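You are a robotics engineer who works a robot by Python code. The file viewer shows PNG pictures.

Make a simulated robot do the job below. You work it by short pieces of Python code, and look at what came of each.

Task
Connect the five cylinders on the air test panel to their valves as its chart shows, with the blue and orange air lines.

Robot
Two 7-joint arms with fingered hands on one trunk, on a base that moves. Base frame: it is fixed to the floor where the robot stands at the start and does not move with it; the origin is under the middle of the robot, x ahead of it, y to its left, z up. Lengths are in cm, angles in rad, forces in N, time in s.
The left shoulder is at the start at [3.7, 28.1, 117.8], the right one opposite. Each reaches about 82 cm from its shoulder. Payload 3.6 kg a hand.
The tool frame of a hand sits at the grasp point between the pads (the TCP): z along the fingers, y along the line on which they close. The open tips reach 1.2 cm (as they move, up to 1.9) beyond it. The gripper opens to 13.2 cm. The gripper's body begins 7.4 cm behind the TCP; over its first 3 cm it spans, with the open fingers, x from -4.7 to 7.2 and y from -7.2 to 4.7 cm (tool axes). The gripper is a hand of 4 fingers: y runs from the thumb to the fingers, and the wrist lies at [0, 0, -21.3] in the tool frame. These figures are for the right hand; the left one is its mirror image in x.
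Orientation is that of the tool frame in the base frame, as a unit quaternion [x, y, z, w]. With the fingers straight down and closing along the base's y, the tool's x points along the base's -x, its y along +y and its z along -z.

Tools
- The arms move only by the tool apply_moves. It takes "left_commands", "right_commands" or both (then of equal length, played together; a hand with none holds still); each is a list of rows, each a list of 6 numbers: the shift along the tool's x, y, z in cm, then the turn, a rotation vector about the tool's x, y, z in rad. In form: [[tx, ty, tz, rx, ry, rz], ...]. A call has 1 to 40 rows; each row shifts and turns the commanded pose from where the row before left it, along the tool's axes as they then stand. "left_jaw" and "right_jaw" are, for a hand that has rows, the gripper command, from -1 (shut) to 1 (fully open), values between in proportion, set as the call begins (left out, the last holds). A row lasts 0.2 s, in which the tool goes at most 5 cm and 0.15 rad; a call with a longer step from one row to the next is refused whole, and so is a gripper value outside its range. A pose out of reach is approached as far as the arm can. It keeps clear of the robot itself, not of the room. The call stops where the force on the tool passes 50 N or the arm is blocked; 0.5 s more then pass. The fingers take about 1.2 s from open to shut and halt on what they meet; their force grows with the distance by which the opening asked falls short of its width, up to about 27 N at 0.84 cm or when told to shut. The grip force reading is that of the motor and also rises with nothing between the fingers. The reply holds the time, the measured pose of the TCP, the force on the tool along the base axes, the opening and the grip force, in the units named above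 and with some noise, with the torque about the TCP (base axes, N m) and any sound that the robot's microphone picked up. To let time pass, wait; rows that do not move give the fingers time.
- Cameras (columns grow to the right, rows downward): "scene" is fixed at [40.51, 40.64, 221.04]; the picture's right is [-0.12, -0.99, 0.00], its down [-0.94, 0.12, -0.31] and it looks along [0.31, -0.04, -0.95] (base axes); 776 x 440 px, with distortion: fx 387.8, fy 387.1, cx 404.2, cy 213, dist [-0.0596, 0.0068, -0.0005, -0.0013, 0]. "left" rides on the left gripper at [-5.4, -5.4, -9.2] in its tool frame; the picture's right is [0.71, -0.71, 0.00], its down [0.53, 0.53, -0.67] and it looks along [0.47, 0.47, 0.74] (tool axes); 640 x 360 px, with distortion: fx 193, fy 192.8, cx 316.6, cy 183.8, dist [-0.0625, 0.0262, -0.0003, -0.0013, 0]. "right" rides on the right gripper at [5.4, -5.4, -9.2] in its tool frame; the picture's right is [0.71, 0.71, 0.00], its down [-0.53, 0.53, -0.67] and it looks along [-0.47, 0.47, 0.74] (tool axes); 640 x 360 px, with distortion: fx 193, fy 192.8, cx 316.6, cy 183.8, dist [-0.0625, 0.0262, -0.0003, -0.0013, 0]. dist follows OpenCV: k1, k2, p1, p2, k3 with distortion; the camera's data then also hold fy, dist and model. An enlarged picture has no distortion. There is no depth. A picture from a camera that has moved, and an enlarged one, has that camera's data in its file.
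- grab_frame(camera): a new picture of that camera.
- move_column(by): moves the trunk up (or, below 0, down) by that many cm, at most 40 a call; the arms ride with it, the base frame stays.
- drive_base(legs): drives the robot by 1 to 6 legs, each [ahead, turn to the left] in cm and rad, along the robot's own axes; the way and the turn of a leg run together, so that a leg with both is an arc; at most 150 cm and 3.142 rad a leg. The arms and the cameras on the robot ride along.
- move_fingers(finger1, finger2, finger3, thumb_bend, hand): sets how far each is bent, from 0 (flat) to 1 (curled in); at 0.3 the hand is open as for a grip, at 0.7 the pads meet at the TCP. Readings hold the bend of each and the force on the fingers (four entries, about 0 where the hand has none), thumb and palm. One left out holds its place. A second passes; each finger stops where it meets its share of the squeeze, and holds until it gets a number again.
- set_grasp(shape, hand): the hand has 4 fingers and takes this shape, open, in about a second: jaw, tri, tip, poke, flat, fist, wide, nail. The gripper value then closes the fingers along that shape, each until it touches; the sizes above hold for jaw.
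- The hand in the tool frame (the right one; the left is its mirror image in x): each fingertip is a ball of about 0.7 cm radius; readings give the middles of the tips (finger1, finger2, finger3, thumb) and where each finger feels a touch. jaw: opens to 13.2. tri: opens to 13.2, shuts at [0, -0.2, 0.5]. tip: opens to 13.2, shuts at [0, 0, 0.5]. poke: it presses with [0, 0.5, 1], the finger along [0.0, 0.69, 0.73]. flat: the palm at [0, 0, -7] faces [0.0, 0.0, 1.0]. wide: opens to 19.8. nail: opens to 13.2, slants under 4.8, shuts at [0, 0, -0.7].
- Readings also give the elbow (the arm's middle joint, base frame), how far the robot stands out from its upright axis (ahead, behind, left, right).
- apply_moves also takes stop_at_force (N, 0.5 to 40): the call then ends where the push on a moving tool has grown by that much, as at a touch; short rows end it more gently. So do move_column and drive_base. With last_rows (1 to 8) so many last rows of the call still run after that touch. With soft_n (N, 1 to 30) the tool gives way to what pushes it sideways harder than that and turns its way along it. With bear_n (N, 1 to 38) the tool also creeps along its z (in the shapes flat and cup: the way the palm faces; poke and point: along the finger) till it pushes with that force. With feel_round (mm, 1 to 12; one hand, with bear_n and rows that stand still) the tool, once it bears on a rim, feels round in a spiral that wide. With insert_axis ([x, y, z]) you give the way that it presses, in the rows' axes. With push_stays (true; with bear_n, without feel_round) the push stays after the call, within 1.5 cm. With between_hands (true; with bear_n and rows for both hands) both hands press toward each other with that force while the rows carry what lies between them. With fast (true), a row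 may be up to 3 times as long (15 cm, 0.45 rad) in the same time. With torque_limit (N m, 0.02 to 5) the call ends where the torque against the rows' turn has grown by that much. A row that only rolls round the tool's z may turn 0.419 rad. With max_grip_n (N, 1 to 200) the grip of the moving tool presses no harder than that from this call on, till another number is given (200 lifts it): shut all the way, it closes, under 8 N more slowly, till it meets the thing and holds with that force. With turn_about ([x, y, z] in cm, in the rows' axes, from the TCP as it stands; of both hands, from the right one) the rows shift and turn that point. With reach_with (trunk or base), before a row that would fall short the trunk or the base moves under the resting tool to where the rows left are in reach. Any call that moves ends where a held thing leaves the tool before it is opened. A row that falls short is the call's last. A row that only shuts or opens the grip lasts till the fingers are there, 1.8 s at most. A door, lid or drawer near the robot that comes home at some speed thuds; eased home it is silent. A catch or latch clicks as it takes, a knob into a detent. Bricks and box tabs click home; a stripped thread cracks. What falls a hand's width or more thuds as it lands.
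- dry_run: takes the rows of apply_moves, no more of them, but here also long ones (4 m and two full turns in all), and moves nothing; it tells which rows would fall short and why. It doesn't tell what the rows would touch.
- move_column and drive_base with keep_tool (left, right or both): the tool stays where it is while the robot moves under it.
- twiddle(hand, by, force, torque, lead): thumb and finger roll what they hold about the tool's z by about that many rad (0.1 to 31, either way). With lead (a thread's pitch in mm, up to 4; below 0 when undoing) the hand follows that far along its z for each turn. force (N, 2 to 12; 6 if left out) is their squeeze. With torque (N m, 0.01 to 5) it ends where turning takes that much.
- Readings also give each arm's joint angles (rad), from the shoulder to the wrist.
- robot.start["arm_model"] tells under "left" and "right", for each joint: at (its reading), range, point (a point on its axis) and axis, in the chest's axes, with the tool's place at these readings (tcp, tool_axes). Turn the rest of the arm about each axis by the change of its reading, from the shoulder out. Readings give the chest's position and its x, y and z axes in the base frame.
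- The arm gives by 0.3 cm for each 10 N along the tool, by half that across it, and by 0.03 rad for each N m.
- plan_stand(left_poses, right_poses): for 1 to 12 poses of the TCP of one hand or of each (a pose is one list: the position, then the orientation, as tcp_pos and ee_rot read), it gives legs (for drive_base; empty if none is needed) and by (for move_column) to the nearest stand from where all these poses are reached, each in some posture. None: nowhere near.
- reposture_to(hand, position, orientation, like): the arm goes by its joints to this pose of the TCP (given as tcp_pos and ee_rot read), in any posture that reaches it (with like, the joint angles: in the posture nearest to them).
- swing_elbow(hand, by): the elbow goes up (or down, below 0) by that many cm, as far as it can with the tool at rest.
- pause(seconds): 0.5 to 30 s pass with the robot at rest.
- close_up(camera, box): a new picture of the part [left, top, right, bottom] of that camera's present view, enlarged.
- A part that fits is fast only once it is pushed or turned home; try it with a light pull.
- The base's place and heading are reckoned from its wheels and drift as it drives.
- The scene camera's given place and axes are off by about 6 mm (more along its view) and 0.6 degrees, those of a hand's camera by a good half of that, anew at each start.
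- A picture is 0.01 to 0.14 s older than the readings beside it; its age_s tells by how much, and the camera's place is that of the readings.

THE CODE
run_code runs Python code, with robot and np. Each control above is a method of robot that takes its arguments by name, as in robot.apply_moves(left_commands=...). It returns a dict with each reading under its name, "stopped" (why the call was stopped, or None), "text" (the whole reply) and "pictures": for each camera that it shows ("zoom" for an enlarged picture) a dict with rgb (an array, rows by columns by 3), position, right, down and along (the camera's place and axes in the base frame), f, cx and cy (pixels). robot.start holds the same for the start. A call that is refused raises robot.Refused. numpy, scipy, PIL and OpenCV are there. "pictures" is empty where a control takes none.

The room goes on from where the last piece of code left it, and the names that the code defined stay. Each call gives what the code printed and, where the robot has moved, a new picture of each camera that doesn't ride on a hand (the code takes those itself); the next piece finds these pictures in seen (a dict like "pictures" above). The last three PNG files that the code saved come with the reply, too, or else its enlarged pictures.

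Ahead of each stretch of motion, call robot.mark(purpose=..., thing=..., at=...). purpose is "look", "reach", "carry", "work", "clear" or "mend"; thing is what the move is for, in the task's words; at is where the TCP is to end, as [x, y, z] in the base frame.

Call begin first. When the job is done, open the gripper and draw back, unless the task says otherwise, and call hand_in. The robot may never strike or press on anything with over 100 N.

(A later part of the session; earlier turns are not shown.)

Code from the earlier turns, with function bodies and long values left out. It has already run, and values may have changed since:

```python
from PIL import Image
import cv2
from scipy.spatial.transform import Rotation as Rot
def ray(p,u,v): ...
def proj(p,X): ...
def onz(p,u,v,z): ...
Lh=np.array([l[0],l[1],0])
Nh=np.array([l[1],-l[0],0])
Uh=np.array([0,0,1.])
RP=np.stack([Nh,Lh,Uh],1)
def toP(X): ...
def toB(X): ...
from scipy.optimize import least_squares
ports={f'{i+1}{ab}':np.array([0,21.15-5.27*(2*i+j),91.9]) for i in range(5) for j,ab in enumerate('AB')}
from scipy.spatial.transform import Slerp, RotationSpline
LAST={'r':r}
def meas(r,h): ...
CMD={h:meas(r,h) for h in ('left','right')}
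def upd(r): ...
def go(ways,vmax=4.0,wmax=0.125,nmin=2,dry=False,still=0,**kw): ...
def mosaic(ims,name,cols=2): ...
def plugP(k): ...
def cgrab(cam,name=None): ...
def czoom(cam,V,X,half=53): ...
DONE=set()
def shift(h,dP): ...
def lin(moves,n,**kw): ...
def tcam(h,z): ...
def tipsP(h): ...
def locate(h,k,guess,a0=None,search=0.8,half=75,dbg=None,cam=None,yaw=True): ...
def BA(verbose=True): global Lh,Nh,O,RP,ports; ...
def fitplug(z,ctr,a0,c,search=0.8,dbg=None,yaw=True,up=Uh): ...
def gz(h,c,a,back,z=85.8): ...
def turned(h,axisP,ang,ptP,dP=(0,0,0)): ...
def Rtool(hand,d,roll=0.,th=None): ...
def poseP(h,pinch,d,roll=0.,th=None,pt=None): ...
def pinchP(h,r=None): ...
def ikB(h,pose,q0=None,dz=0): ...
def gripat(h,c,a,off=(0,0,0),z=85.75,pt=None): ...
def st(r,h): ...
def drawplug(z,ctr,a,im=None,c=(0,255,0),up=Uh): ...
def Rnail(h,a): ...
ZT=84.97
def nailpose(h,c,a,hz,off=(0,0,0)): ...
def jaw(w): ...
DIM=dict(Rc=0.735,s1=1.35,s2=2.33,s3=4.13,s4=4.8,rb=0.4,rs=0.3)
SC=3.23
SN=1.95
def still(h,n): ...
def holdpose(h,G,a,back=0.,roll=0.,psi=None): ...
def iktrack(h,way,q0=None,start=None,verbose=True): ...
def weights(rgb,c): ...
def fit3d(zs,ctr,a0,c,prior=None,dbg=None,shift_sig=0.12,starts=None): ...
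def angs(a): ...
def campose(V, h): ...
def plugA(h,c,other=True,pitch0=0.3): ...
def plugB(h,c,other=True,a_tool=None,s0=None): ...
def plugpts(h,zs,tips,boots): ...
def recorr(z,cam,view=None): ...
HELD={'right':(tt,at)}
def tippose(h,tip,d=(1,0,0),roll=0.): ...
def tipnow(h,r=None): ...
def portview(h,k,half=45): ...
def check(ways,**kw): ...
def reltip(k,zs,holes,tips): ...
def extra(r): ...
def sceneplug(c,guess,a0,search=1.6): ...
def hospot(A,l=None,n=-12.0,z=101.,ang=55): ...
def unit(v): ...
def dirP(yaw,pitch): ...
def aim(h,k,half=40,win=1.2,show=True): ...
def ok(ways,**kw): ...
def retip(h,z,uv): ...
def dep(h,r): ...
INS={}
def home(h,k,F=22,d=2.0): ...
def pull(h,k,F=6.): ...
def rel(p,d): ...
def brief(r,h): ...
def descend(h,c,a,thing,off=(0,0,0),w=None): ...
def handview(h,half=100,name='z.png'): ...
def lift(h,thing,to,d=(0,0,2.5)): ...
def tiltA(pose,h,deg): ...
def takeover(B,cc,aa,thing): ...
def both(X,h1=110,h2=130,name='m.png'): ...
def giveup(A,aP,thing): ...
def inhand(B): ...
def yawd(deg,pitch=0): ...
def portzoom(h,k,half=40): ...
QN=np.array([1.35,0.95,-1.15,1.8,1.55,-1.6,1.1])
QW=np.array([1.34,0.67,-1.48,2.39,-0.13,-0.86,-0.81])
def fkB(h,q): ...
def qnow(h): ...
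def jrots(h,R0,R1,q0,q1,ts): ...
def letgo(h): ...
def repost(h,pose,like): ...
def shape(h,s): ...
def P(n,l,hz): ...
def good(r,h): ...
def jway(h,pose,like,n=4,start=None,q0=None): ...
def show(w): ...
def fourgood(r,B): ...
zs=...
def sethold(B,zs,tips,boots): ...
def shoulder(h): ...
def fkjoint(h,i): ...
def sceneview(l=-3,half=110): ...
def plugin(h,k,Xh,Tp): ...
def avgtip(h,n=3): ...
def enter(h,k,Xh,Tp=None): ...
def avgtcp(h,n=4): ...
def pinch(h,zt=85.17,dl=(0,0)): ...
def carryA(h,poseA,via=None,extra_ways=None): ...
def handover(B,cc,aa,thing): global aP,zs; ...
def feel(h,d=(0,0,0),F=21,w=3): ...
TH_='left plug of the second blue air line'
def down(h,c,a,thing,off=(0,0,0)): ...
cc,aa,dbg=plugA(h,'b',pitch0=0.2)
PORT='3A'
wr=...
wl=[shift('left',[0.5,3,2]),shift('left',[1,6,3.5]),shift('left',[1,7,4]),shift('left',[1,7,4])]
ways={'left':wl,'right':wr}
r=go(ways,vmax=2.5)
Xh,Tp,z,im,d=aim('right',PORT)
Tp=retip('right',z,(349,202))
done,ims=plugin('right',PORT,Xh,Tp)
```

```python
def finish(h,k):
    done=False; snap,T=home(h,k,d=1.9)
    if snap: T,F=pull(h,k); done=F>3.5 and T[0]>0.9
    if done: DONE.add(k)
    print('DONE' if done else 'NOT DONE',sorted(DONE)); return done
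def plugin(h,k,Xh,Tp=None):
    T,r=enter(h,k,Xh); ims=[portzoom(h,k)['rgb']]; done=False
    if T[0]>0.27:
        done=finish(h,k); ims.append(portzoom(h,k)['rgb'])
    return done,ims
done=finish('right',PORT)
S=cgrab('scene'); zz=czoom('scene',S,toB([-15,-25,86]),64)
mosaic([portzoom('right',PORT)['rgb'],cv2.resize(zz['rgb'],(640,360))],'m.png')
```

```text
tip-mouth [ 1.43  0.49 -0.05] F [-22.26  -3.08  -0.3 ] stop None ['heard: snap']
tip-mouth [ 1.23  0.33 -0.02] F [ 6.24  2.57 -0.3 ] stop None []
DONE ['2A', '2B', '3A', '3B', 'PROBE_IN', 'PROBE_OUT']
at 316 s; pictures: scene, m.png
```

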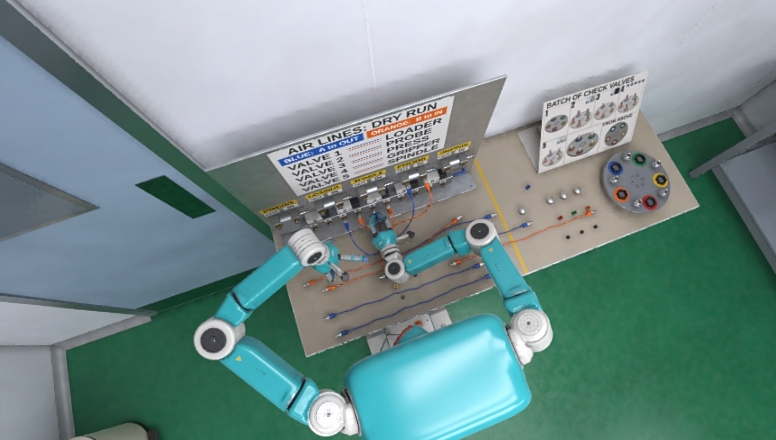

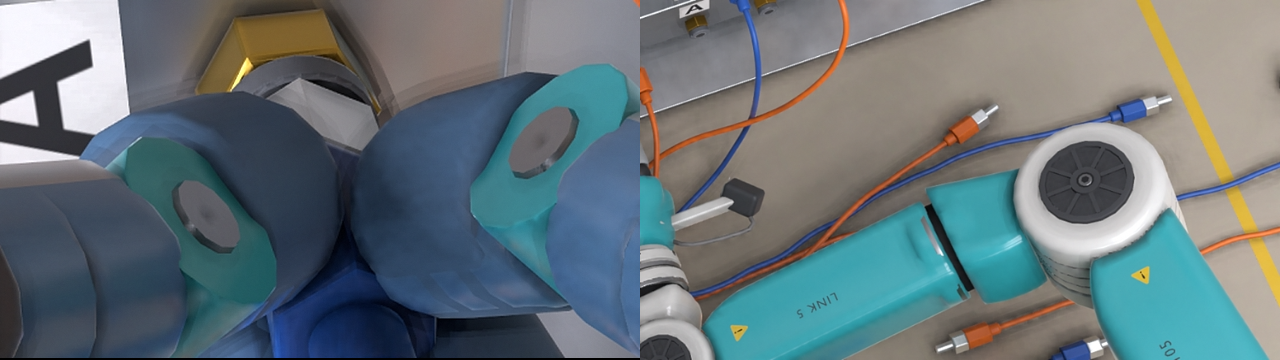

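```python
h='right'; base=shift(h,[0.4,0,0]); c6=plugP((6,'R'))
pN=nailpose(h,c6,[0,-1,0],9.0); q0=qnow(h); q1,e,m,j=ikB(h,pN,q0=QN); print(q0,q1,m)
Rs=jrots(h,base[1],pN[1],q0,q1,[0.12,0.35,0.7,1.0])
wr=[rel(base,[-2.6,0,1.2]),(toB([-10,-1,99.5]),Rs[0]),(toB([-16.5,-6,103]),Rs[1])]
q=iktrack(h,wr); print(check({h:wr}))
w=jway(h,pN,QN,5,start=wr[-1],q0=q); show(w)
```

```text
[ 1.2   0.33 -1.54  1.67 -0.19 -1.57 -0.53] [ 1.16  1.4  -1.17  2.13  1.58 -1.43  1.  ] 0.3802740760988881
right err 0.00 min|q6| 1.67 [ 1.2   0.33 -1.54  1.78 -0.19 -1.67 -0.55] elbow [-24.42 -28.34 104.97]
right err 0.00 min|q6| 1.77 [ 1.2   0.31 -1.28  1.98  0.02 -1.96 -0.56] elbow [-24.19 -27.43 105.46]
right err 0.04 min|q6| 2.01 [ 1.64  0.48 -1.36  2.17  0.96 -2.01  0.4 ] elbow [-21.99 -28.36 120.56]
every row is in reach
[(-15.3, -11.6, 100.2), (-15.4, -17.0, 97.7), (-16.3, -22.2, 95.7), (-17.8, -27.0, 94.4), (-19.5, -31.5, 94.0)]
at 316 s; pictures: scene
```

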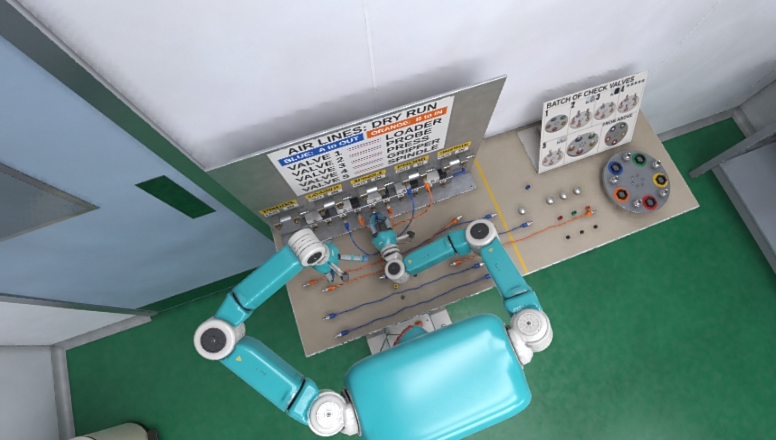

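```python
Rs=jrots(h,base[1],pN[1],q0,q1,[0.12,0.35,0.6,0.85])
wr=[rel(base,[-2.6,0,1.2]),(toB([-10,-1,99.5]),Rs[0]),(toB([-16.5,-5,102]),Rs[1]),(toB([-19.5,-14,101]),Rs[2]),(toB([-20.5,-25,97]),Rs[3]),pN]
q=iktrack(h,wr); ok({h:wr})
robot.mark(purpose='clear',thing='blue air line plug in 3A',at=[float(x) for x in pN[0]])
r=letgo(h); brief(r,h)
r=go({h:wr},vmax=3.5); brief(r,h); print(qnow(h),toP(np.array(r['right_elbow'])))
mosaic([cgrab('right')['rgb'],sceneview()],'m.png')
```

```text
right err 0.00 min|q6| 1.67 [ 1.2   0.33 -1.54  1.78 -0.19 -1.67 -0.55] elbow [-24.42 -28.34 104.97]
right err 0.00 min|q6| 1.77 [ 1.2   0.31 -1.28  1.98  0.02 -1.96 -0.56] elbow [-24.19 -27.43 105.46]
right err 0.04 min|q6| 2.01 [ 1.63  0.44 -1.38  2.14  0.93 -2.01  0.41] elbow [-21.89 -27.31 119.72]
right err 0.00 min|q6| 1.98 [ 1.44  0.73 -1.14  2.28  1.23 -1.98  0.83] elbow [-23.77 -37.57 117.27]
right err 0.00 min|q6| 1.76 [ 1.12  1.14 -0.94  2.29  1.4  -1.76  1.  ] elbow [-32.28 -50.04 114.89]
right err 0.00 min|q6| 1.59 [ 0.94  1.32 -0.87  2.13  1.52 -1.59  0.99] elbow [-37.72 -54.03 114.96]
right TCP [-2.75  0.08 92.32] F [-0.44  0.31  0.2 ] ff [0.0, 0.0, 0.1, 0.1, 0.1, 0.1] tips [0.03 3.02 0.51] [ 0.05 -2.75  0.5 ] side 2.62 -2.71 [] 
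right TCP [-19.22 -31.56  94.06] F [ 0.76 -0.28  0.3 ] ff [0.1, 0.1, 0.0, 0.0, 0.0, 0.0] tips [0.01 2.53 0.52] [-0.03 -2.58  0.51] side 2.64 -2.59 [] 
[ 1.3   1.42 -1.33  2.12  1.61 -1.36  0.99] [-37.39 -53.47 121.22]
at 322 s; pictures: scene, m.png
```

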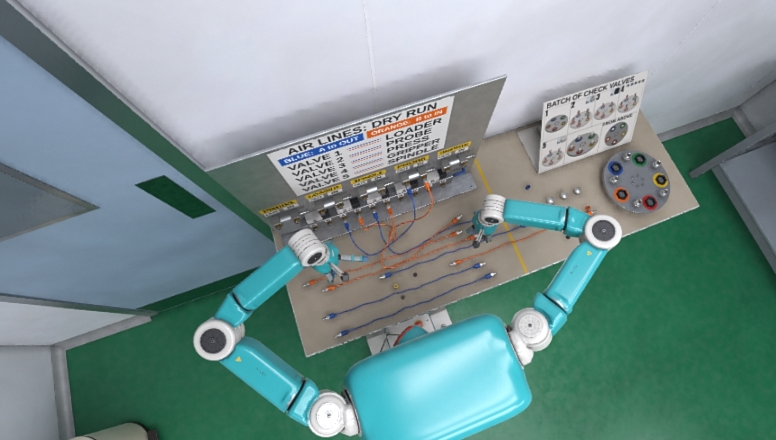

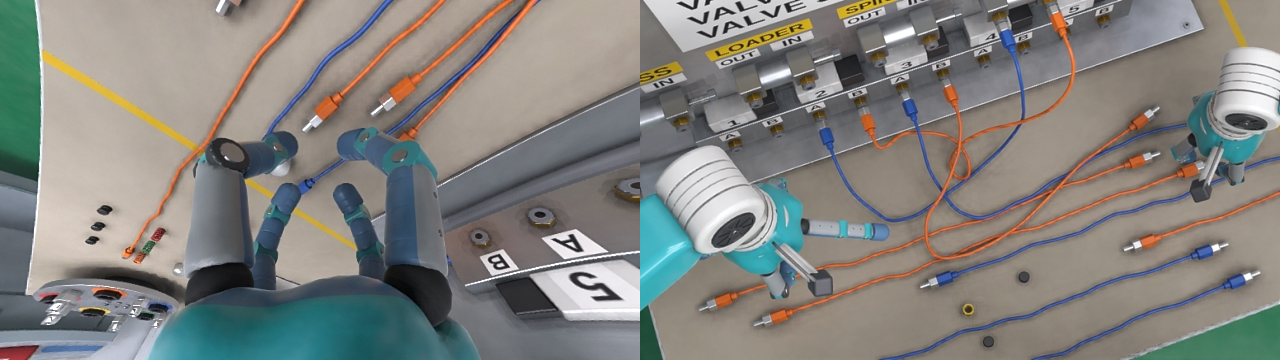

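```python
c_,a_,ims=sceneplug('o',[-12,-26,85.64],[0.3,-0.95,0],search=1.2)
robot.mark(purpose='reach',thing='right plug of the orange air line in 3B',at=[float(x) for x in nailpose('right',c_,a_,0.4)[0]])
r=shape('right','nail'); r=shape('left','jaw')
dbg=[]; res=locate('right',3,c_,a0=a_,search=0.6,dbg=dbg,half=60); print(res)
V=cgrab('right'); z=czoom('right',V,toB(c_+[-2,0,0]),80); Image.fromarray(z['rgb']).save('z.png'); Image.fromarray(dbg[0]).save('d.png')
```

```text
scene fit [-11.46 -26.97  85.64] [ 0.3  -0.95  0.  ] 0.97
right TCP [-19.24 -31.52  94.07] F [ 0.54 -0.33  0.  ] ff [0.0, 0.0, 0.0, 0.1, 0.0, 0.0] tips [0.02 7.18 0.55] [ 0.08 -7.27  0.59] side 9.27 -9.43 [] 
left TCP [-16.89  16.74 108.66] F [-0.11  0.43  0.  ] ff [0.0, 0.0, 0.0, 0.0, 0.0, 0.0] tips [-0.04  7.13  0.63] [-0.01 -7.09  0.6 ] side -7.35 7.38 [] 
(array([-11.46, -26.95,  85.64]), array([ 0.29, -0.95,  0.  ]), 0.97)
at 324 s; pictures: scene, z.png, d.png
```

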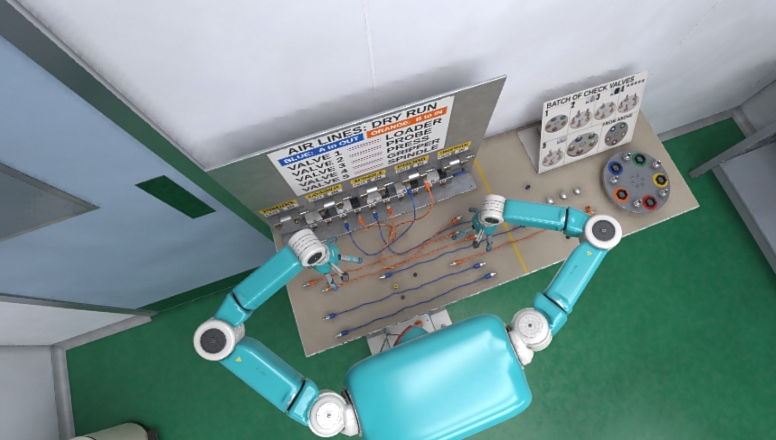

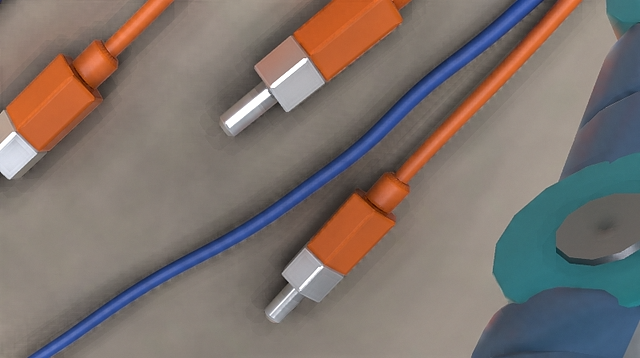

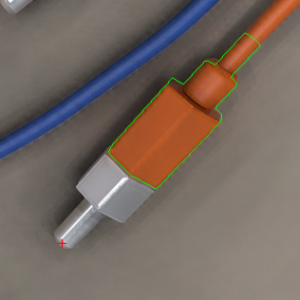

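```python
c_,a_,_=res; nut=c_+a_*(SC-SN); b=np.cross([0,0,1.],a_); print('nut',nut)
for uv in [(330,172),(270,215),(220,243),(160,277),(100,315)]:
    X=toP(onz(z,*uv,ZT+0.22)); print(X,'along %.2f side %.2f'%((X-nut)@a_,(X-nut)@b))
HOR=dict(l=-14,n=-20,z=103,ang=66)
poseA,G,aP=hospot('right',**HOR); poseA=tiltA(poseA,'right',8); pW=holdpose('left',G,dirP(-66,2),9.5); print(toP(pW[0]))
wl=jway('left',pW,QW,3); show(wl); wl=[rel(wl[0],[-1.5,0,5]),rel(wl[1],[-3,-1,6]),wl[2]]; iktrack('left',wl)
```

```text
nut [-11.08 -28.17  85.64]
[-13.1  -26.51  85.19] along -2.18 side -1.43
[-13.14 -28.27  85.19] along -0.50 side -1.98
[-13.37 -29.72  85.19] along 0.81 side -2.64
[-13.67 -31.58  85.19] along 2.49 side -3.46
[-13.87 -33.68  85.19] along 4.43 side -4.28
[-24.46  -3.98 106.84]
[(-12.8, 12.0, 103.8), (-14.6, 3.7, 103.5), (-24.5, -4.0, 106.8)]
left err 0.00 min|q6| 1.38 [ 1.66  0.98 -1.17  2.08  1.53 -1.38  0.28] elbow [-27.8   44.49 125.84]
left err 0.00 min|q6| 1.11 [ 1.67  0.9  -1.25  2.32  1.03 -1.11 -0.31] elbow [-26.41  42.27 125.3 ]
left err 0.00 min|q6| 0.77 [ 1.54  0.83 -1.48  2.46  0.2  -0.77 -0.85] elbow [-25.21  41.61 120.28]
at 324 s; pictures: none, as the robot has not moved
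```

```python
h='right'; TH_='right plug of the orange air line in 3B'
ah=unit([0.17,-0.985,0]); ch=nut-ah*(SC-SN)
pH=nailpose(h,ch,ah,1.8,off=(0.2,0,0)); sl=Slerp([0,1],Rot.from_matrix([CMD[h][1],pH[1]]))
wr=[(toB([-15,-30,92.5]),sl(0.5).as_matrix()),nailpose(h,ch,ah,4.5,off=(0,0,0)),pH]
ways={'left':wl,'right':wr}; ok(ways,vmax=3.0)
robot.mark(purpose='reach',thing=TH_,at=[float(x) for x in nailpose(h,ch,ah,0.38)[0]])
r=go(ways,vmax=3.0,left_jaw=jaw(4.8),right_jaw=jaw(2.3)); brief(r,'left'); brief(r,h)
res=locate(h,3,c_,a0=a_,search=0.4); print(res)
nut=res[0]+res[1]*(SC-SN); ch=nut-ah*(SC-SN)
r=down(h,ch,ah,TH_,off=(0.15,0,0)); print(r['right_touch'])
mosaic([handview(h,name=None)['rgb'],cgrab(h)['rgb']],'m.png')
```

```text
left TCP [-24.5   -3.94 106.48] F [ 0.73  0.04 -0.5 ] ff [0.0, 0.0, 0.1, 0.1, 0.0, 0.0] tips [-0.01  3.15  0.48] [ 0.   -3.12  0.64] side -2.98 3.0 [] 
right TCP [-10.6  -28.07  86.74] F [ 0.4 -0.5  0.3] ff [0.1, 0.0, 0.0, 0.0, 0.0, 0.1] tips [ 0.05  1.87 -0.71] [ 0.02 -1.92 -0.74] side 9.54 -9.5 [] 
(array([-11.41, -26.89,  85.64]), array([ 0.29, -0.95,  0.  ]), 0.98)
right TCP [-10.69 -28.11  85.43] F [0.64 0.57 0.3 ] ff [0.0, 0.0, 0.0, 0.0, 0.0, 0.1] tips [ 0.05  1.87 -0.71] [ 0.02 -1.92 -0.74] side 9.54 -9.5 [] 
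Traceback (most recent call last):
  File "code158", line 10, in <module>
    r=down(h,ch,ah,TH_,off=(0.15,0,0)); print(r['right_touch'])
                                              ~^^^^^^^^^^^^^^^
KeyError: 'right_touch'
at 331 s; pictures: scene, 824_zoom.png
```

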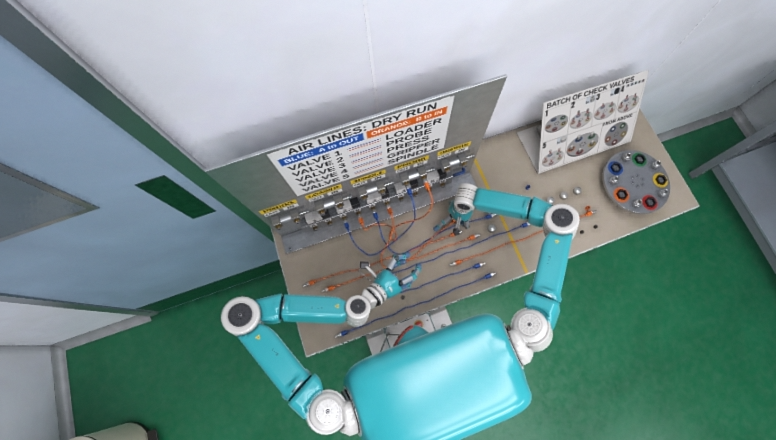

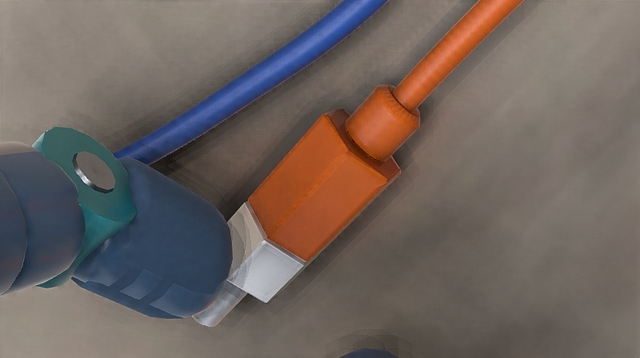

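```python
r=pinch(h,zt=85.15,dl=(-0.15,0)); ims=[handview(h,name=None)['rgb']]
if good(r,h):
    r=lift(h,TH_,poseA); ims.append(handview(h,name=None)['rgb'])
    if good(r,h):
        r=carryA(h,poseA,via=[[-13,-27,93],[-19,-21,100]]); cc,aa,dbg=plugA(h,'o',pitch0=0.2); ims=dbg+[cgrab('left')['rgb'],sceneview()]
mosaic(ims,'m.png')
```

```text
tcp [-10.65 -28.2   85.44] move [-0.15  0.   -0.29]
right TCP [-10.84 -28.1   85.2 ] F [-0.35  0.7   3.5 ] ff [2.3, 4.6, 1.5, 0.0, 4.5, 0.0] tips [ 0.01  1.22 -0.74] [-0.01 -1.22 -0.62] side 8.78 -8.92 [] 
[[8.82, 0.0, 0.14], [-0.16, 0.73, -0.47], [-8.9, -0.01, 0.14], [-0.06, -0.81, -0.53]]
right TCP [-10.71 -28.16  87.61] F [ 0.07 -0.12 -0.7 ] ff [0.0, 4.6, 0.0, 0.1, 4.4, 0.1] tips [ 0.01  1.22 -0.74] [-0.01 -1.22 -0.62] side 7.95 -8.34 [] 
[None, [-0.07, 0.67, -0.51], None, [-0.01, -0.75, -0.47]]
right TCP [-19.72 -13.91 102.98] F [1.04 0.07 0.5 ] ff [0.0, 4.3, 0.0, 0.0, 4.2, 0.0] tips [ 0.03  1.07 -0.67] [-0.06 -1.11 -0.76] side 7.95 -8.34 [] 
A-held: centre [-20.5  -12.8  103.29] yaw/pitch [-64.76   1.34] q 5.53 shift [0.02 0.14] pinch at s=1.69
at 338 s; pictures: scene, m.png
```

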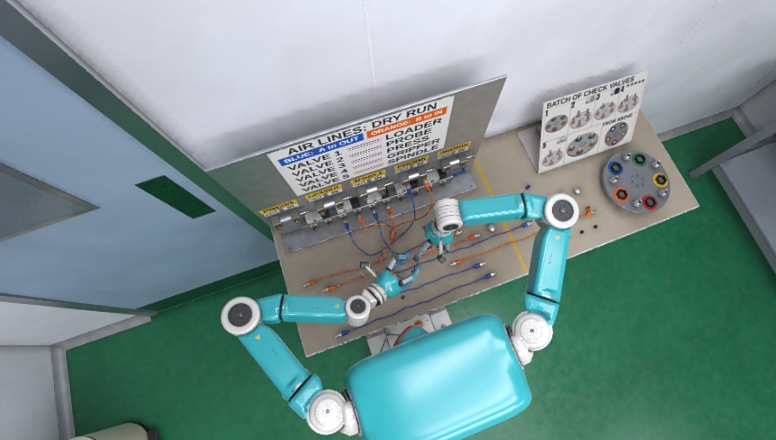

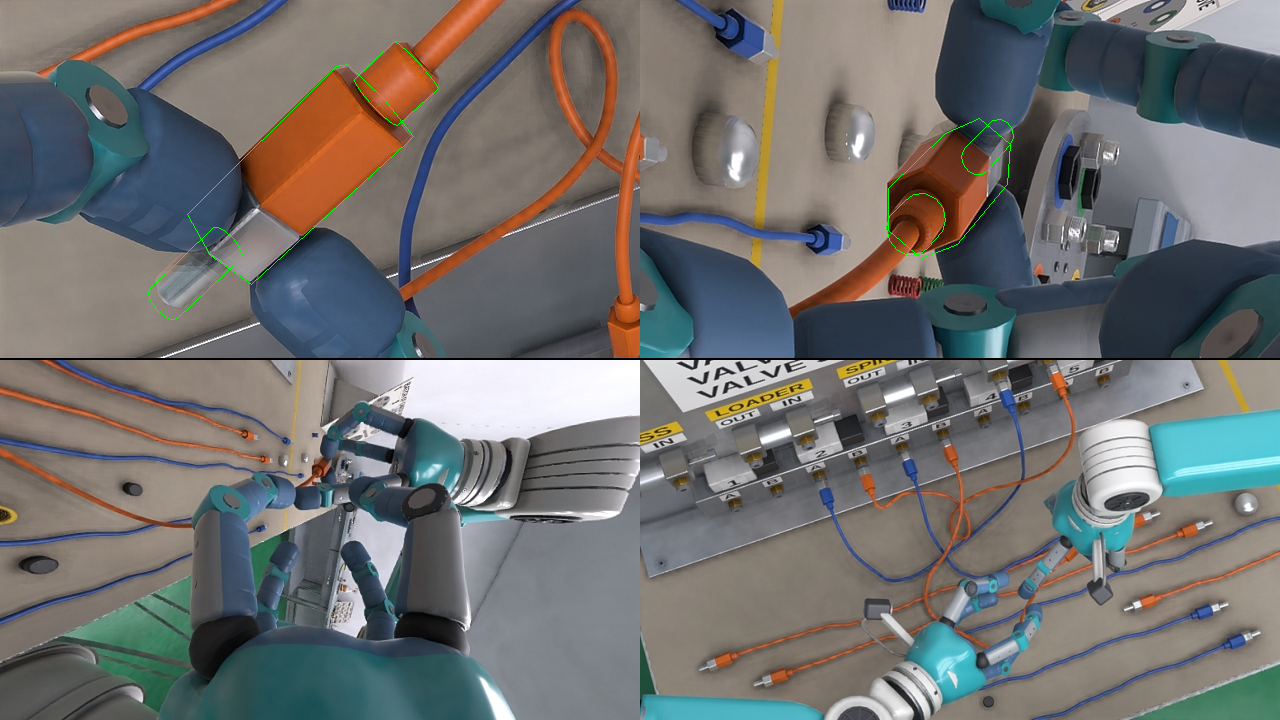

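```python
handover('left',cc,aa,TH_); print(qnow('left'))
```

```text
left TCP [-21.94 -10.32 104.05] F [ 1.51 -0.14 -0.4 ] ff [0.1, 0.0, 0.0, 0.0, 0.0, 0.0] tips [-0.01  3.15  0.48] [ 0.   -3.12  0.64] side -2.98 3.0 [] 
right TCP [-19.7  -13.88 103.  ] F [ 0.14 -0.75  0.1 ] ff [0.0, 4.3, 0.0, 0.1, 4.1, 0.0] tips [ 0.03  1.07 -0.67] [-0.06 -1.11 -0.76] side 7.95 -8.34 [] 
left TCP [-20.98 -12.24 103.13] F [-0.08  0.53  0.5 ] ff [0.0, 0.1, 0.0, 0.1, 0.1, 0.0] tips [0.01 2.43 0.41] [ 0.03 -2.29  0.45] side -2.45 2.42 [] 
right TCP [-19.7  -13.87 102.99] F [0.28 0.34 0.3 ] ff [0.0, 4.3, 0.0, 0.0, 4.3, 0.1] tips [ 0.03  1.07 -0.67] [-0.06 -1.11 -0.76] side 7.95 -8.34 [] 
left TCP [-21.01 -12.25 103.14] F [-0.43 -1.44 -0.1 ] ff [8.8, 11.0, 10.1, 0.0, 11.7, 0.0] tips [0.   0.65 0.48] [ 0.   -1.62  0.46] side -1.01 0.93 [] 
right TCP [-19.7  -13.86 103.  ] F [-0.15  0.24  0.6 ] ff [0.1, 5.3, 0.1, 0.1, 4.2, 0.0] tips [ 0.03  1.07 -0.67] [-0.06 -1.11 -0.76] side 7.87 -8.34 [] 
[[-1.01, -0.01, 0.58], [0.0, 0.65, 0.48], [0.93, 0.02, 0.38], [0.0, -1.62, 0.46]] [[-0.7, -0.23, 0.35], [0.02, 0.16, 0.4], [0.46, -0.07, 0.52], [0.07, -1.2, 0.49]]
left TCP [-20.98 -12.23 103.13] F [ 0.68 -0.16 -0.4 ] ff [12.3, 13.6, 14.0, 0.1, 16.5, 0.0] tips [0.1  0.4  0.42] [ 0.07 -1.59  0.36] side -1.01 0.93 [] 
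right TCP [-18.06 -17.38 109.96] F [-0.71  0.47  0.2 ] ff [0.0, 0.0, 0.1, 0.0, 0.0, 0.0] tips [ 0.    1.85 -0.62] [-0.01 -2.01 -0.65] side 9.7 -9.23 [] 
[ 1.51  0.53 -1.49  2.15  0.19 -0.78 -0.89]
at 344 s; pictures: scene, m.png
```

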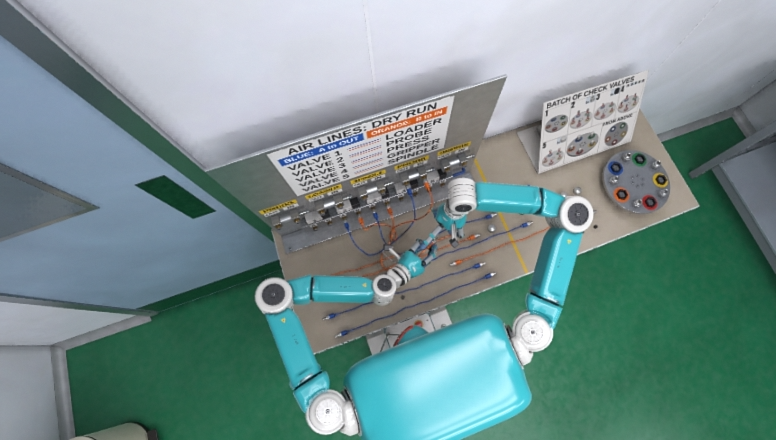

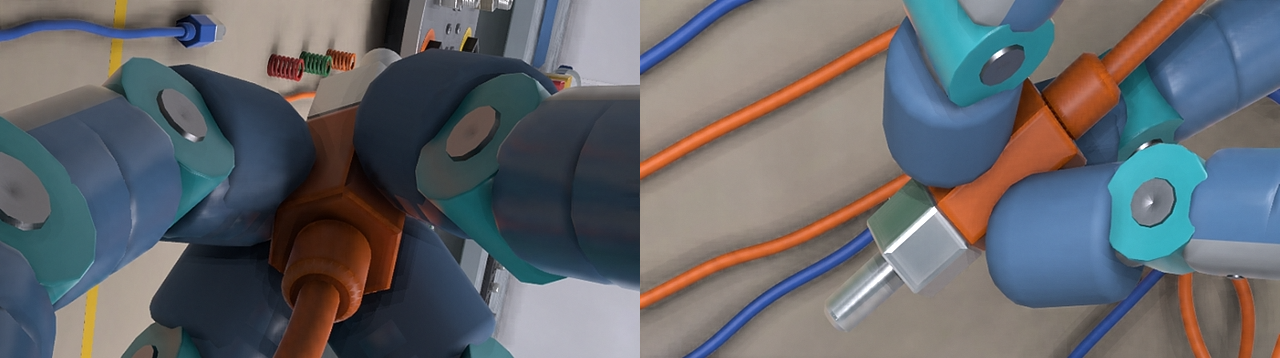

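```python
ims=sethold('left',zs,[(382,70),(198,316)],[(320,293),(463,73)])
PORT='PRESS_IN'
wl=[tippose('left',[-12,-4,108],yawd(-45,-5)),tippose('left',[-6.5,10,109],yawd(-22,-4)),tippose('left',ports[PORT]+[-4,-1.5,1.8],yawd(-5,0)),tippose('left',ports[PORT]+[-2,0,0])]
iktrack('left',wl)
c4,a4,_i=sceneplug('b',[-13.7,-38.5,85.64],[0,-1,0],search=1.6)
pH=nailpose('right',c4,a4,5.0); sl=Slerp([0,1],Rot.from_matrix([CMD['right'][1],pH[1]]))
wr=[(toB([-18,-22,109]),sl(0.15).as_matrix()),(toB([-16.5,-32,102]),sl(0.65).as_matrix()),(toB(toP(pH[0])+[-0.3,0.5,3]),pH[1]),pH]
ways={'left':wl,'right':wr}; iktrack('right',wr); ok(ways,vmax=3.0); ok({'left':wl+[tippose('left',ports[PORT]+[2.5,0,0])]})
robot.mark(purpose='carry',thing='orange air line plug to PRESS IN',at=[float(x) for x in wl[-1][0]])
r=go(ways,vmax=3.0,right_jaw=jaw(2.3)); brief(r,'left')
Xh,Tp,z,im,d=aim('left',PORT)
mosaic([im,cgrab('left')['rgb'],cgrab('right')['rgb'],sceneview(3)],'m.png')
```

```text
tip [-19.18 -15.54 102.94] yaw/pitch [-66.63  -9.45] tool tip [ 0.65 -0.82  3.77] a [ 0.16 -0.12  0.98] shift [-0.01  0.02 -0.07] res 0.4
left err 0.00 min|q6| 0.85 [ 1.48  0.78 -1.41  2.34  0.16 -1.08 -0.79] elbow [-24.59  40.81 118.1 ]
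left err 0.00 min|q6| 1.14 [ 1.42  1.   -1.38  2.43  0.17 -1.34 -0.7 ] elbow [-28.05  46.98 118.91]
left err 0.00 min|q6| 1.37 [ 1.26  1.17 -1.43  2.44 -0.05 -1.44 -0.59] elbow [-32.44  52.   116.99]
left err 0.00 min|q6| 1.49 [ 1.24  1.12 -1.44  2.35 -0.07 -1.49 -0.57] elbow [-31.52  51.07 115.63]
scene fit [-14.35 -39.05  85.64] [-0.06 -1.    0.  ] 0.85
right err 0.00 min|q6| 1.62 [ 1.58  1.24 -1.14  1.96  1.97 -1.62  0.77] elbow [-32.27 -48.56 125.54]
right err 0.00 min|q6| 1.52 [ 1.41  1.43 -1.22  1.97  1.81 -1.52  0.75] elbow [-37.24 -52.95 123.47]
right err 0.00 min|q6| 1.34 [ 1.23  1.47 -1.32  1.85  1.65 -1.34  0.7 ] elbow [-38.92 -54.4  120.68]
right err 0.00 min|q6| 1.28 [ 1.18  1.44 -1.35  1.81  1.61 -1.28  0.69] elbow [-38.45 -54.28 119.43]
left TCP [ -6.06  24.13 103.86] F [ 0.34 -1.21 -1.5 ] ff [12.3, 12.1, 14.7, 0.0, 17.8, 0.0] tips [0.06 0.59 0.48] [-0.03 -1.53  0.36] side -1.01 0.93 [] 
hole - nominal [0.   0.09 0.01] score 1.26 rad 0.33 tip - hole [-2.11 -0.06 -0.35] axis [0.03 0.09]
at 348 s; pictures: scene, m.png
```

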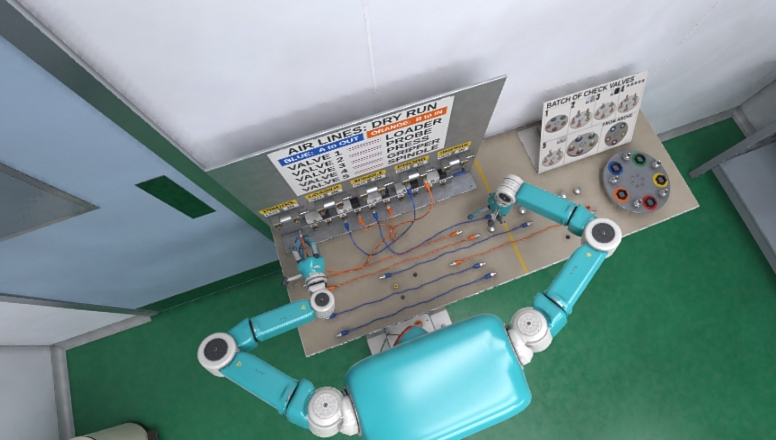

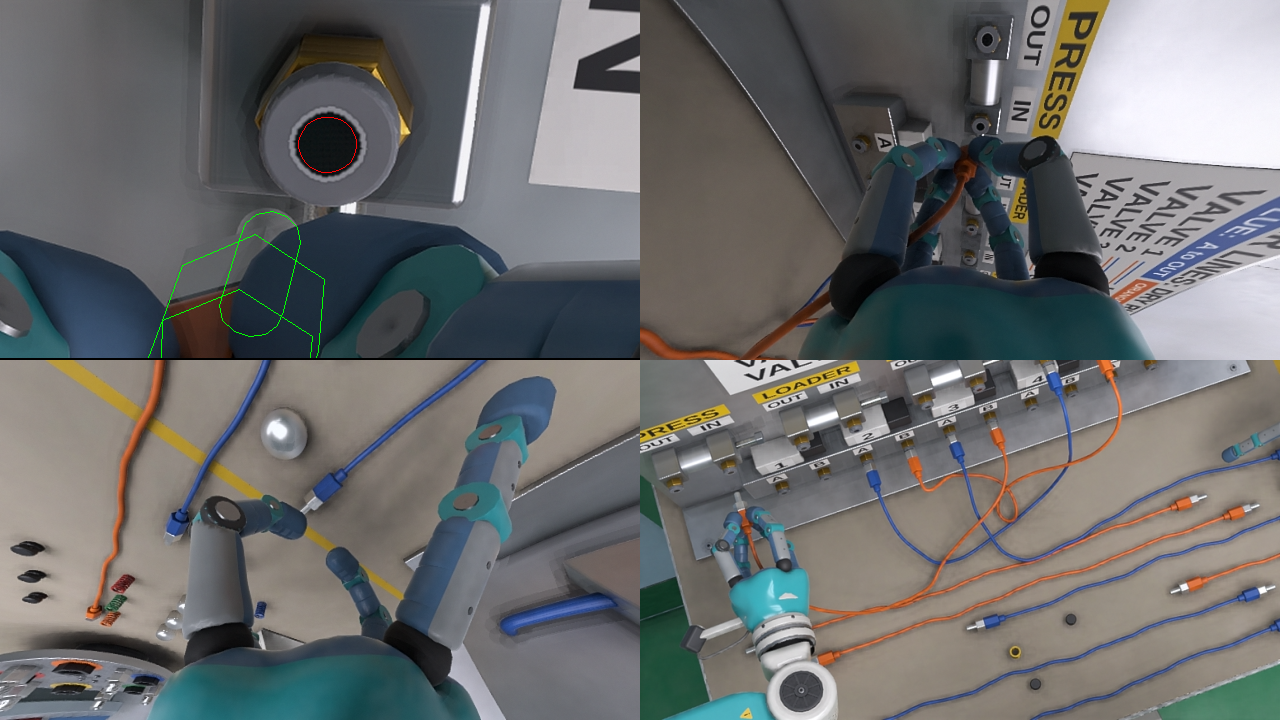

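```python
Tp=retip('left',z,(265,237))
done,ims=plugin('left',PORT,Xh)
res=locate('right',4,c4,a0=a4,search=0.8); print(res)
V=cgrab('right'); z4=czoom('right',V,toB(res[0]+[-2,0,0]),90)
mosaic(ims+[drawplug(z4,toB(res[0]),RP@res[1])],'m.png')
```

```text
tip moved by [ 0.    0.01 -0.05]
tip-mouth [-0.42 -0.09 -0.35] F [ 0.08  0.8  -0.3 ] stop None []
err [-0.43 -0.11 -0.24]
tip-mouth [ 0.31  0.07 -0.07] F [-4.71  0.47 -0.1 ] stop None []
tip-mouth [ 0.39 -0.27 -0.05] F [-9.5  -0.69  1.3 ] stop stopped in row 6 (left hand): the force on the tool changed by as much as was asked; the commanded pose now lies on the row's line, as far along as the tool got []
NOT DONE ['2A', '2B', '3A', '3B', 'PROBE_IN', 'PROBE_OUT']
(array([-14.38, -38.94,  85.64]), array([-0.04, -1.  ,  0.  ]), 0.92)
at 352 s; pictures: scene, m.png
```

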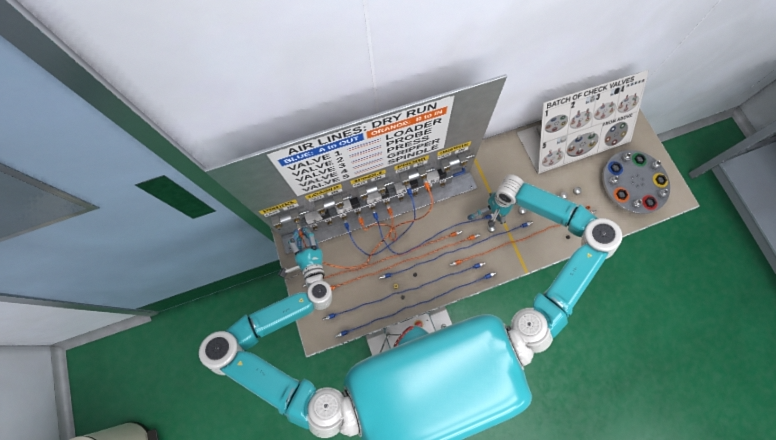

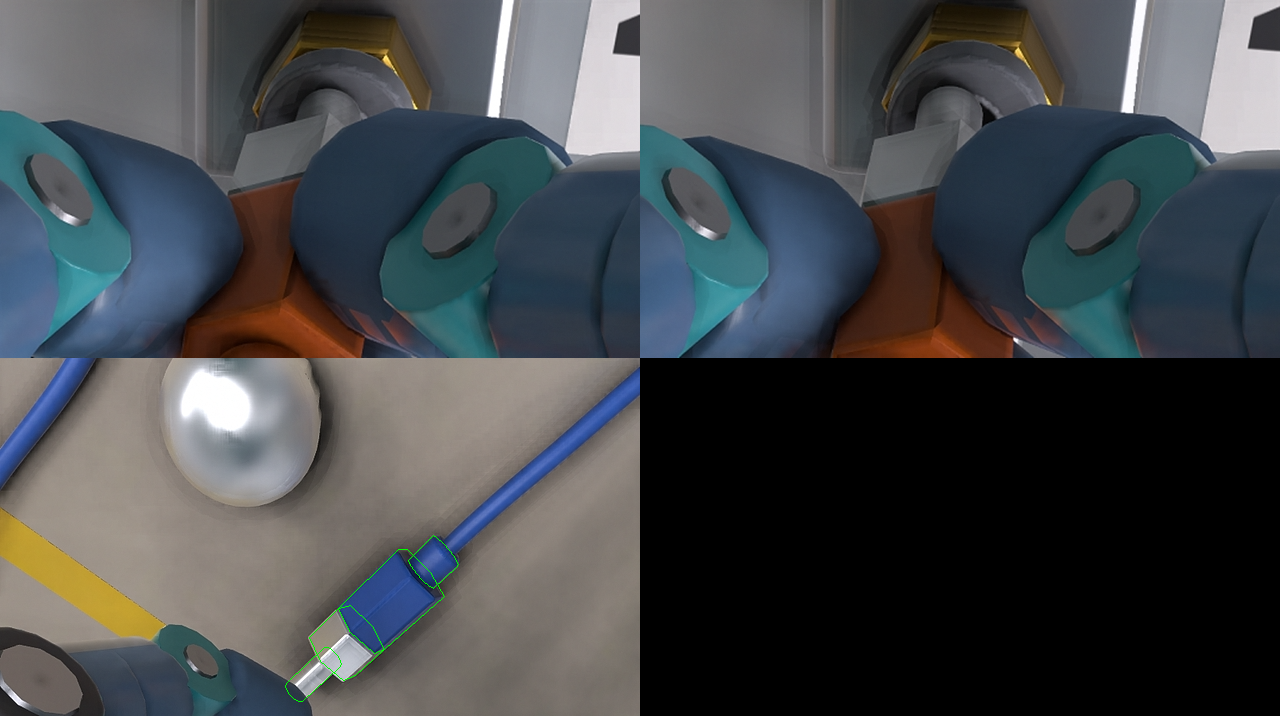

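```python
V=cgrab('left'); z=czoom('left',V,toB(ports[PORT]-[0.2,0,0]),22); im=z['rgb'].copy()
an=np.linspace(0,2*np.pi,40)
for rad in (0.33,0.8):
    ring=np.array([toB(Xh)+Lh*np.cos(t)*rad+Uh*np.sin(t)*rad for t in an]); cv2.polylines(im,[proj(z,ring).astype(np.int32)],True,(255,0,0),1)
mosaic([z['rgb'],im],'m.png'); brief(LAST['r'],'left'); print(proj(z,toB(Xh)),proj(z,toB(Xh+[0,0.1,0])),proj(z,toB(Xh+[0,0,0.1])))
```

```text
left TCP [ -3.51  23.85 104.26] F [-9.5  -0.69  1.3 ] ff [14.6, 16.3, 16.8, 0.0, 16.6, 0.0] tips [0.03 0.54 0.47] [ 0.05 -1.58  0.37] side -0.84 0.87 [] stopped in row 6 (left hand): the force on the tool changed by as much as was asked; the commanded pose now lies on the row's line, as far along as the tool got
[321.91 148.97] [323.11 131.35] [341.13 150.72]
at 352 s; pictures: m.png
```

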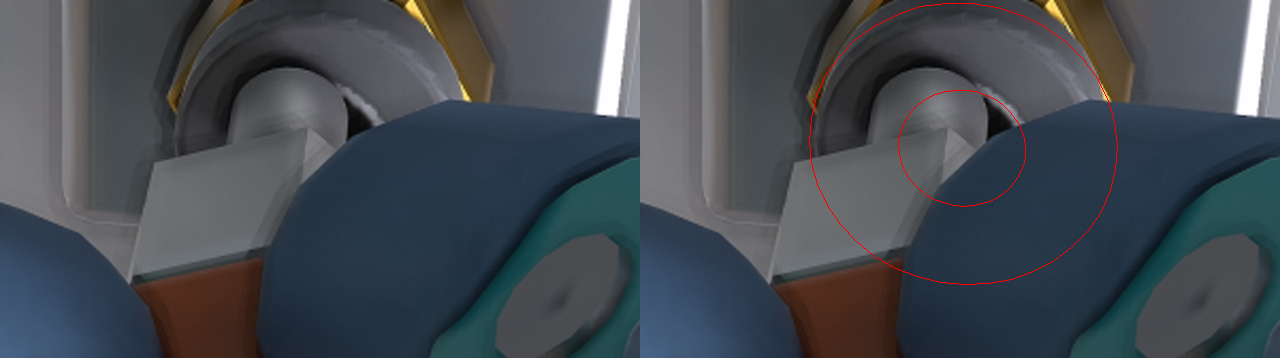

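```python
robot.mark(purpose='mend',thing='air line plug on the rim of PRESS IN',at=[float(x) for x in shift('left',[1.1,-0.2,0.16])[0]])
r=lin({'left':[-0.55,-0.2,0.16]},2); dep('left',r)
r=lin({'left':[0.9,0,0]},3,stop_at_force=9); T=dep('left',r)
V=cgrab('left'); z=czoom('left',V,toB(ports[PORT]-[0.2,0,0]),30); Image.fromarray(z['rgb']).save('z.png')
```

```text
tip-mouth [ 0.58 -0.2  -0.02] F [-0.94 -0.09  0.1 ] stop None []
tip-mouth [ 0.96 -0.33 -0.04] F [-6.33 -1.21 -0.8 ] stop None []
at 354 s; pictures: scene, z.png
```

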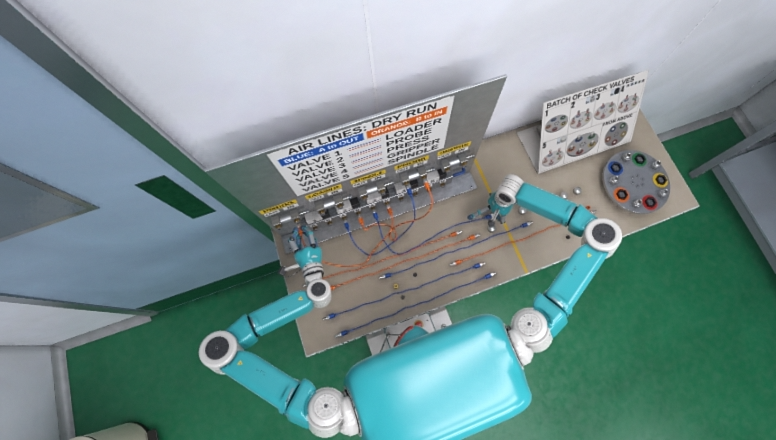

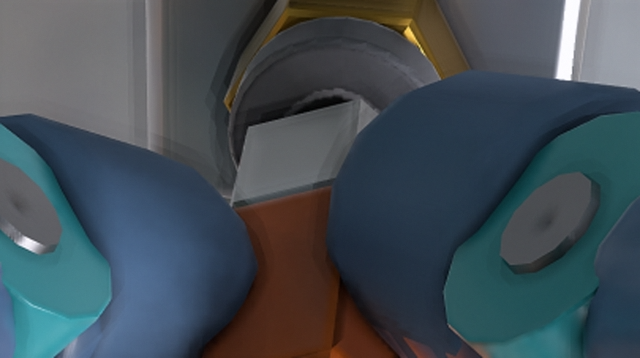

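```python
def finish(h,k,d=1.9):
    done=False; snap,T=home(h,k,d=d)
    if snap: T,F=pull(h,k); done=F>3.5 and T[0]>0.9
    if done: DONE.add(k)
    print('DONE' if done else 'NOT DONE',sorted(DONE)); return done
robot.mark(purpose='work',thing='push the air line plug into PRESS IN',at=[float(x) for x in shift('left',[0.8,0,0])[0]])
done=finish('left',PORT,d=1.6)
Image.fromarray(portzoom('left',PORT)['rgb']).save('z.png')
```

```text
tip-mouth [ 1.78 -0.35  0.03] F [-18.9    1.69  -1.1 ] stop None ['heard: snap']
tip-mouth [ 1.6  -0.33 -0.01] F [ 5.68 -1.62 -1.2 ] stop None []
DONE ['2A', '2B', '3A', '3B', 'PRESS_IN', 'PROBE_IN', 'PROBE_OUT']
at 357 s; pictures: scene, z.png
```

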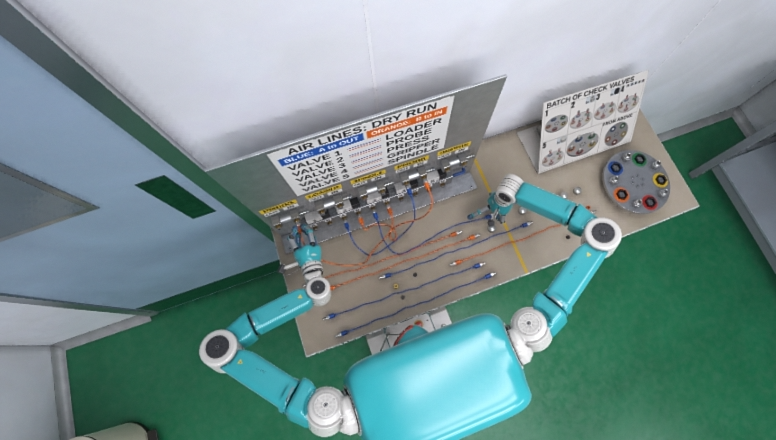

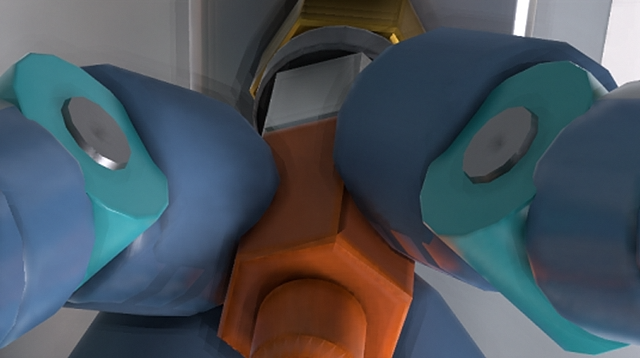

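```python
def plugpts(h,zs,tips,boots):
    p,R=campose(zs[0],h); t=np.array(LAST['r'][h+'_fingertips']); g=p+R@np.array([(t[0,0]+t[2,0])/2,(t[1,1]+t[3,1])/2,t[:,2].mean()])
    def f(v):
        tip=v[:3]; a=v[3:6]/np.linalg.norm(v[3:6]); out=[(np.linalg.norm(v[3:6])-1)*10]
        for k,z in enumerate(zs):
            s=v[6:9] if k else 0
            for X,uv in ((tip,tips[k]),(tip-a*DIM['s4'],boots[k])):
                if uv is None: continue
                o,d=ray(z,*uv); out+=list(np.cross(X+s-o,d)/0.04)
        return np.r_[out,np.cross(g-tip,a)/0.06,v[6:9]/0.3]
    s=least_squares(f,np.r_[p+R[:,2]*4,R[:,2],0,0,0]); v=s.x; a=v[3:6]/np.linalg.norm(v[3:6])
    tt=R.T@(v[:3]-p); at=R.T@a
    print('tip',toP(v[:3]),'yaw/pitch',angs(a),'tool tip',tt,'a',at,'shift',v[6:9],'res',np.abs(s.fun[:-3]).max().round(1)); return tt,at
BIAS={'left':np.array([0.07,-0.04,-0.05]),'right':np.array([-0.2,0.16,-0.06])}
def enter(h,k,Xh,Tp=None):
    p,R=CMD[h]; tt,at=HELD[h]; Q=Rot.align_vectors([Nh],[R@at])[0].as_matrix(); R2=Q@R; X=Xh+BIAS[h]
    e0=avgtip(h)-toP(p+R@tt); off=np.array([-e0[0],-0.4*e0[1],0.07-0.4*e0[2]])
    def at_(dn): return (toB(X+off+[dn,0,0])-R2@tt,R2)
    robot.mark(purpose='work',thing='push the air line plug into '+k.replace('_',' '),at=[float(x) for x in at_(1.35)[0]])
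    INS['off']=np.zeros(3); INS['X']=X
    r=go({h:[at_(-1.1),at_(-0.65)]},vmax=0.7,wmax=0.05); T=dep(h,r); e=(avgtip(h)*3+T+X)/4-X; print('err',e)
    c=-0.85*e; c[0]=0.25; Rm=CMD[h][1]; rest=1.15-e[0]-0.25
    rows=[[float(x) for x in np.r_[Rm.T@(RP@d),0,0,0]] for d in [c]+[np.array([rest/5,0,0])]*5]
    r=upd(robot.apply_moves(**{h+'_commands':rows},stop_at_force=9)); CMD[h]=meas(r,h) if r['stopped'] else shift(h,c+[rest,0,0])
    return dep(h,r),r
def plugin(h,k,Xh,Tp=None):
    T,r=enter(h,k,Xh); ims=[portzoom(h,k,30)['rgb']]; done=False
    if T[0]>0.5:
        done=finish(h,k,d=1.55); ims.append(portzoom(h,k)['rgb'])
    return done,ims
V=cgrab('right'); zb=czoom('right',V,toB([-19,-38.2,86]),60); Image.fromarray(zb['rgb']).save('z.png')
print(zb['f'],toP(zb['position']))
```

```text
960.0 [-19.28 -34.78  99.09]
at 357 s; pictures: z.png
```

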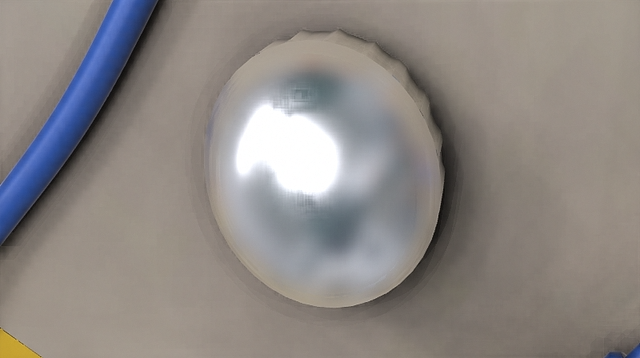

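```python
pts=[(330,32),(400,62),(440,135)]
B3=np.array([toP(onz(zb,u,v,ZT+0.1)) for u,v in pts]); print(B3)
A_=np.c_[2*B3[:,:2],np.ones(3)]; s=np.linalg.solve(A_,(B3[:,:2]**2).sum(1)); print('base centre',s[:2],'R',np.sqrt(s[2]+s[:2]@s[:2]))
for zc in (85.8,86.2):
    print(zc,[toP(onz(zb,u,v,zc)).round(2) for u,v in [(205,160),(443,170),(335,308)]])
print(res)
```

```text
[[-19.84 -37.09  85.07]
 [-19.04 -36.77  85.07]
 [-18.19 -37.03  85.07]]
base centre [-18.98 -38.07] R 1.301839571244204
85.8 [array([-20.2 , -39.01,  85.8 ]), array([-17.99, -37.17,  85.8 ]), array([-18.03, -39.36,  85.8 ])]
86.2 [array([-20.18, -38.88,  86.2 ]), array([-18.03, -37.1 ,  86.2 ]), array([-18.06, -39.23,  86.2 ])]
(array([-14.38, -38.94,  85.64]), array([-0.04, -1.  ,  0.  ]), 0.92)
at 357 s; pictures: none, as the robot has not moved
```

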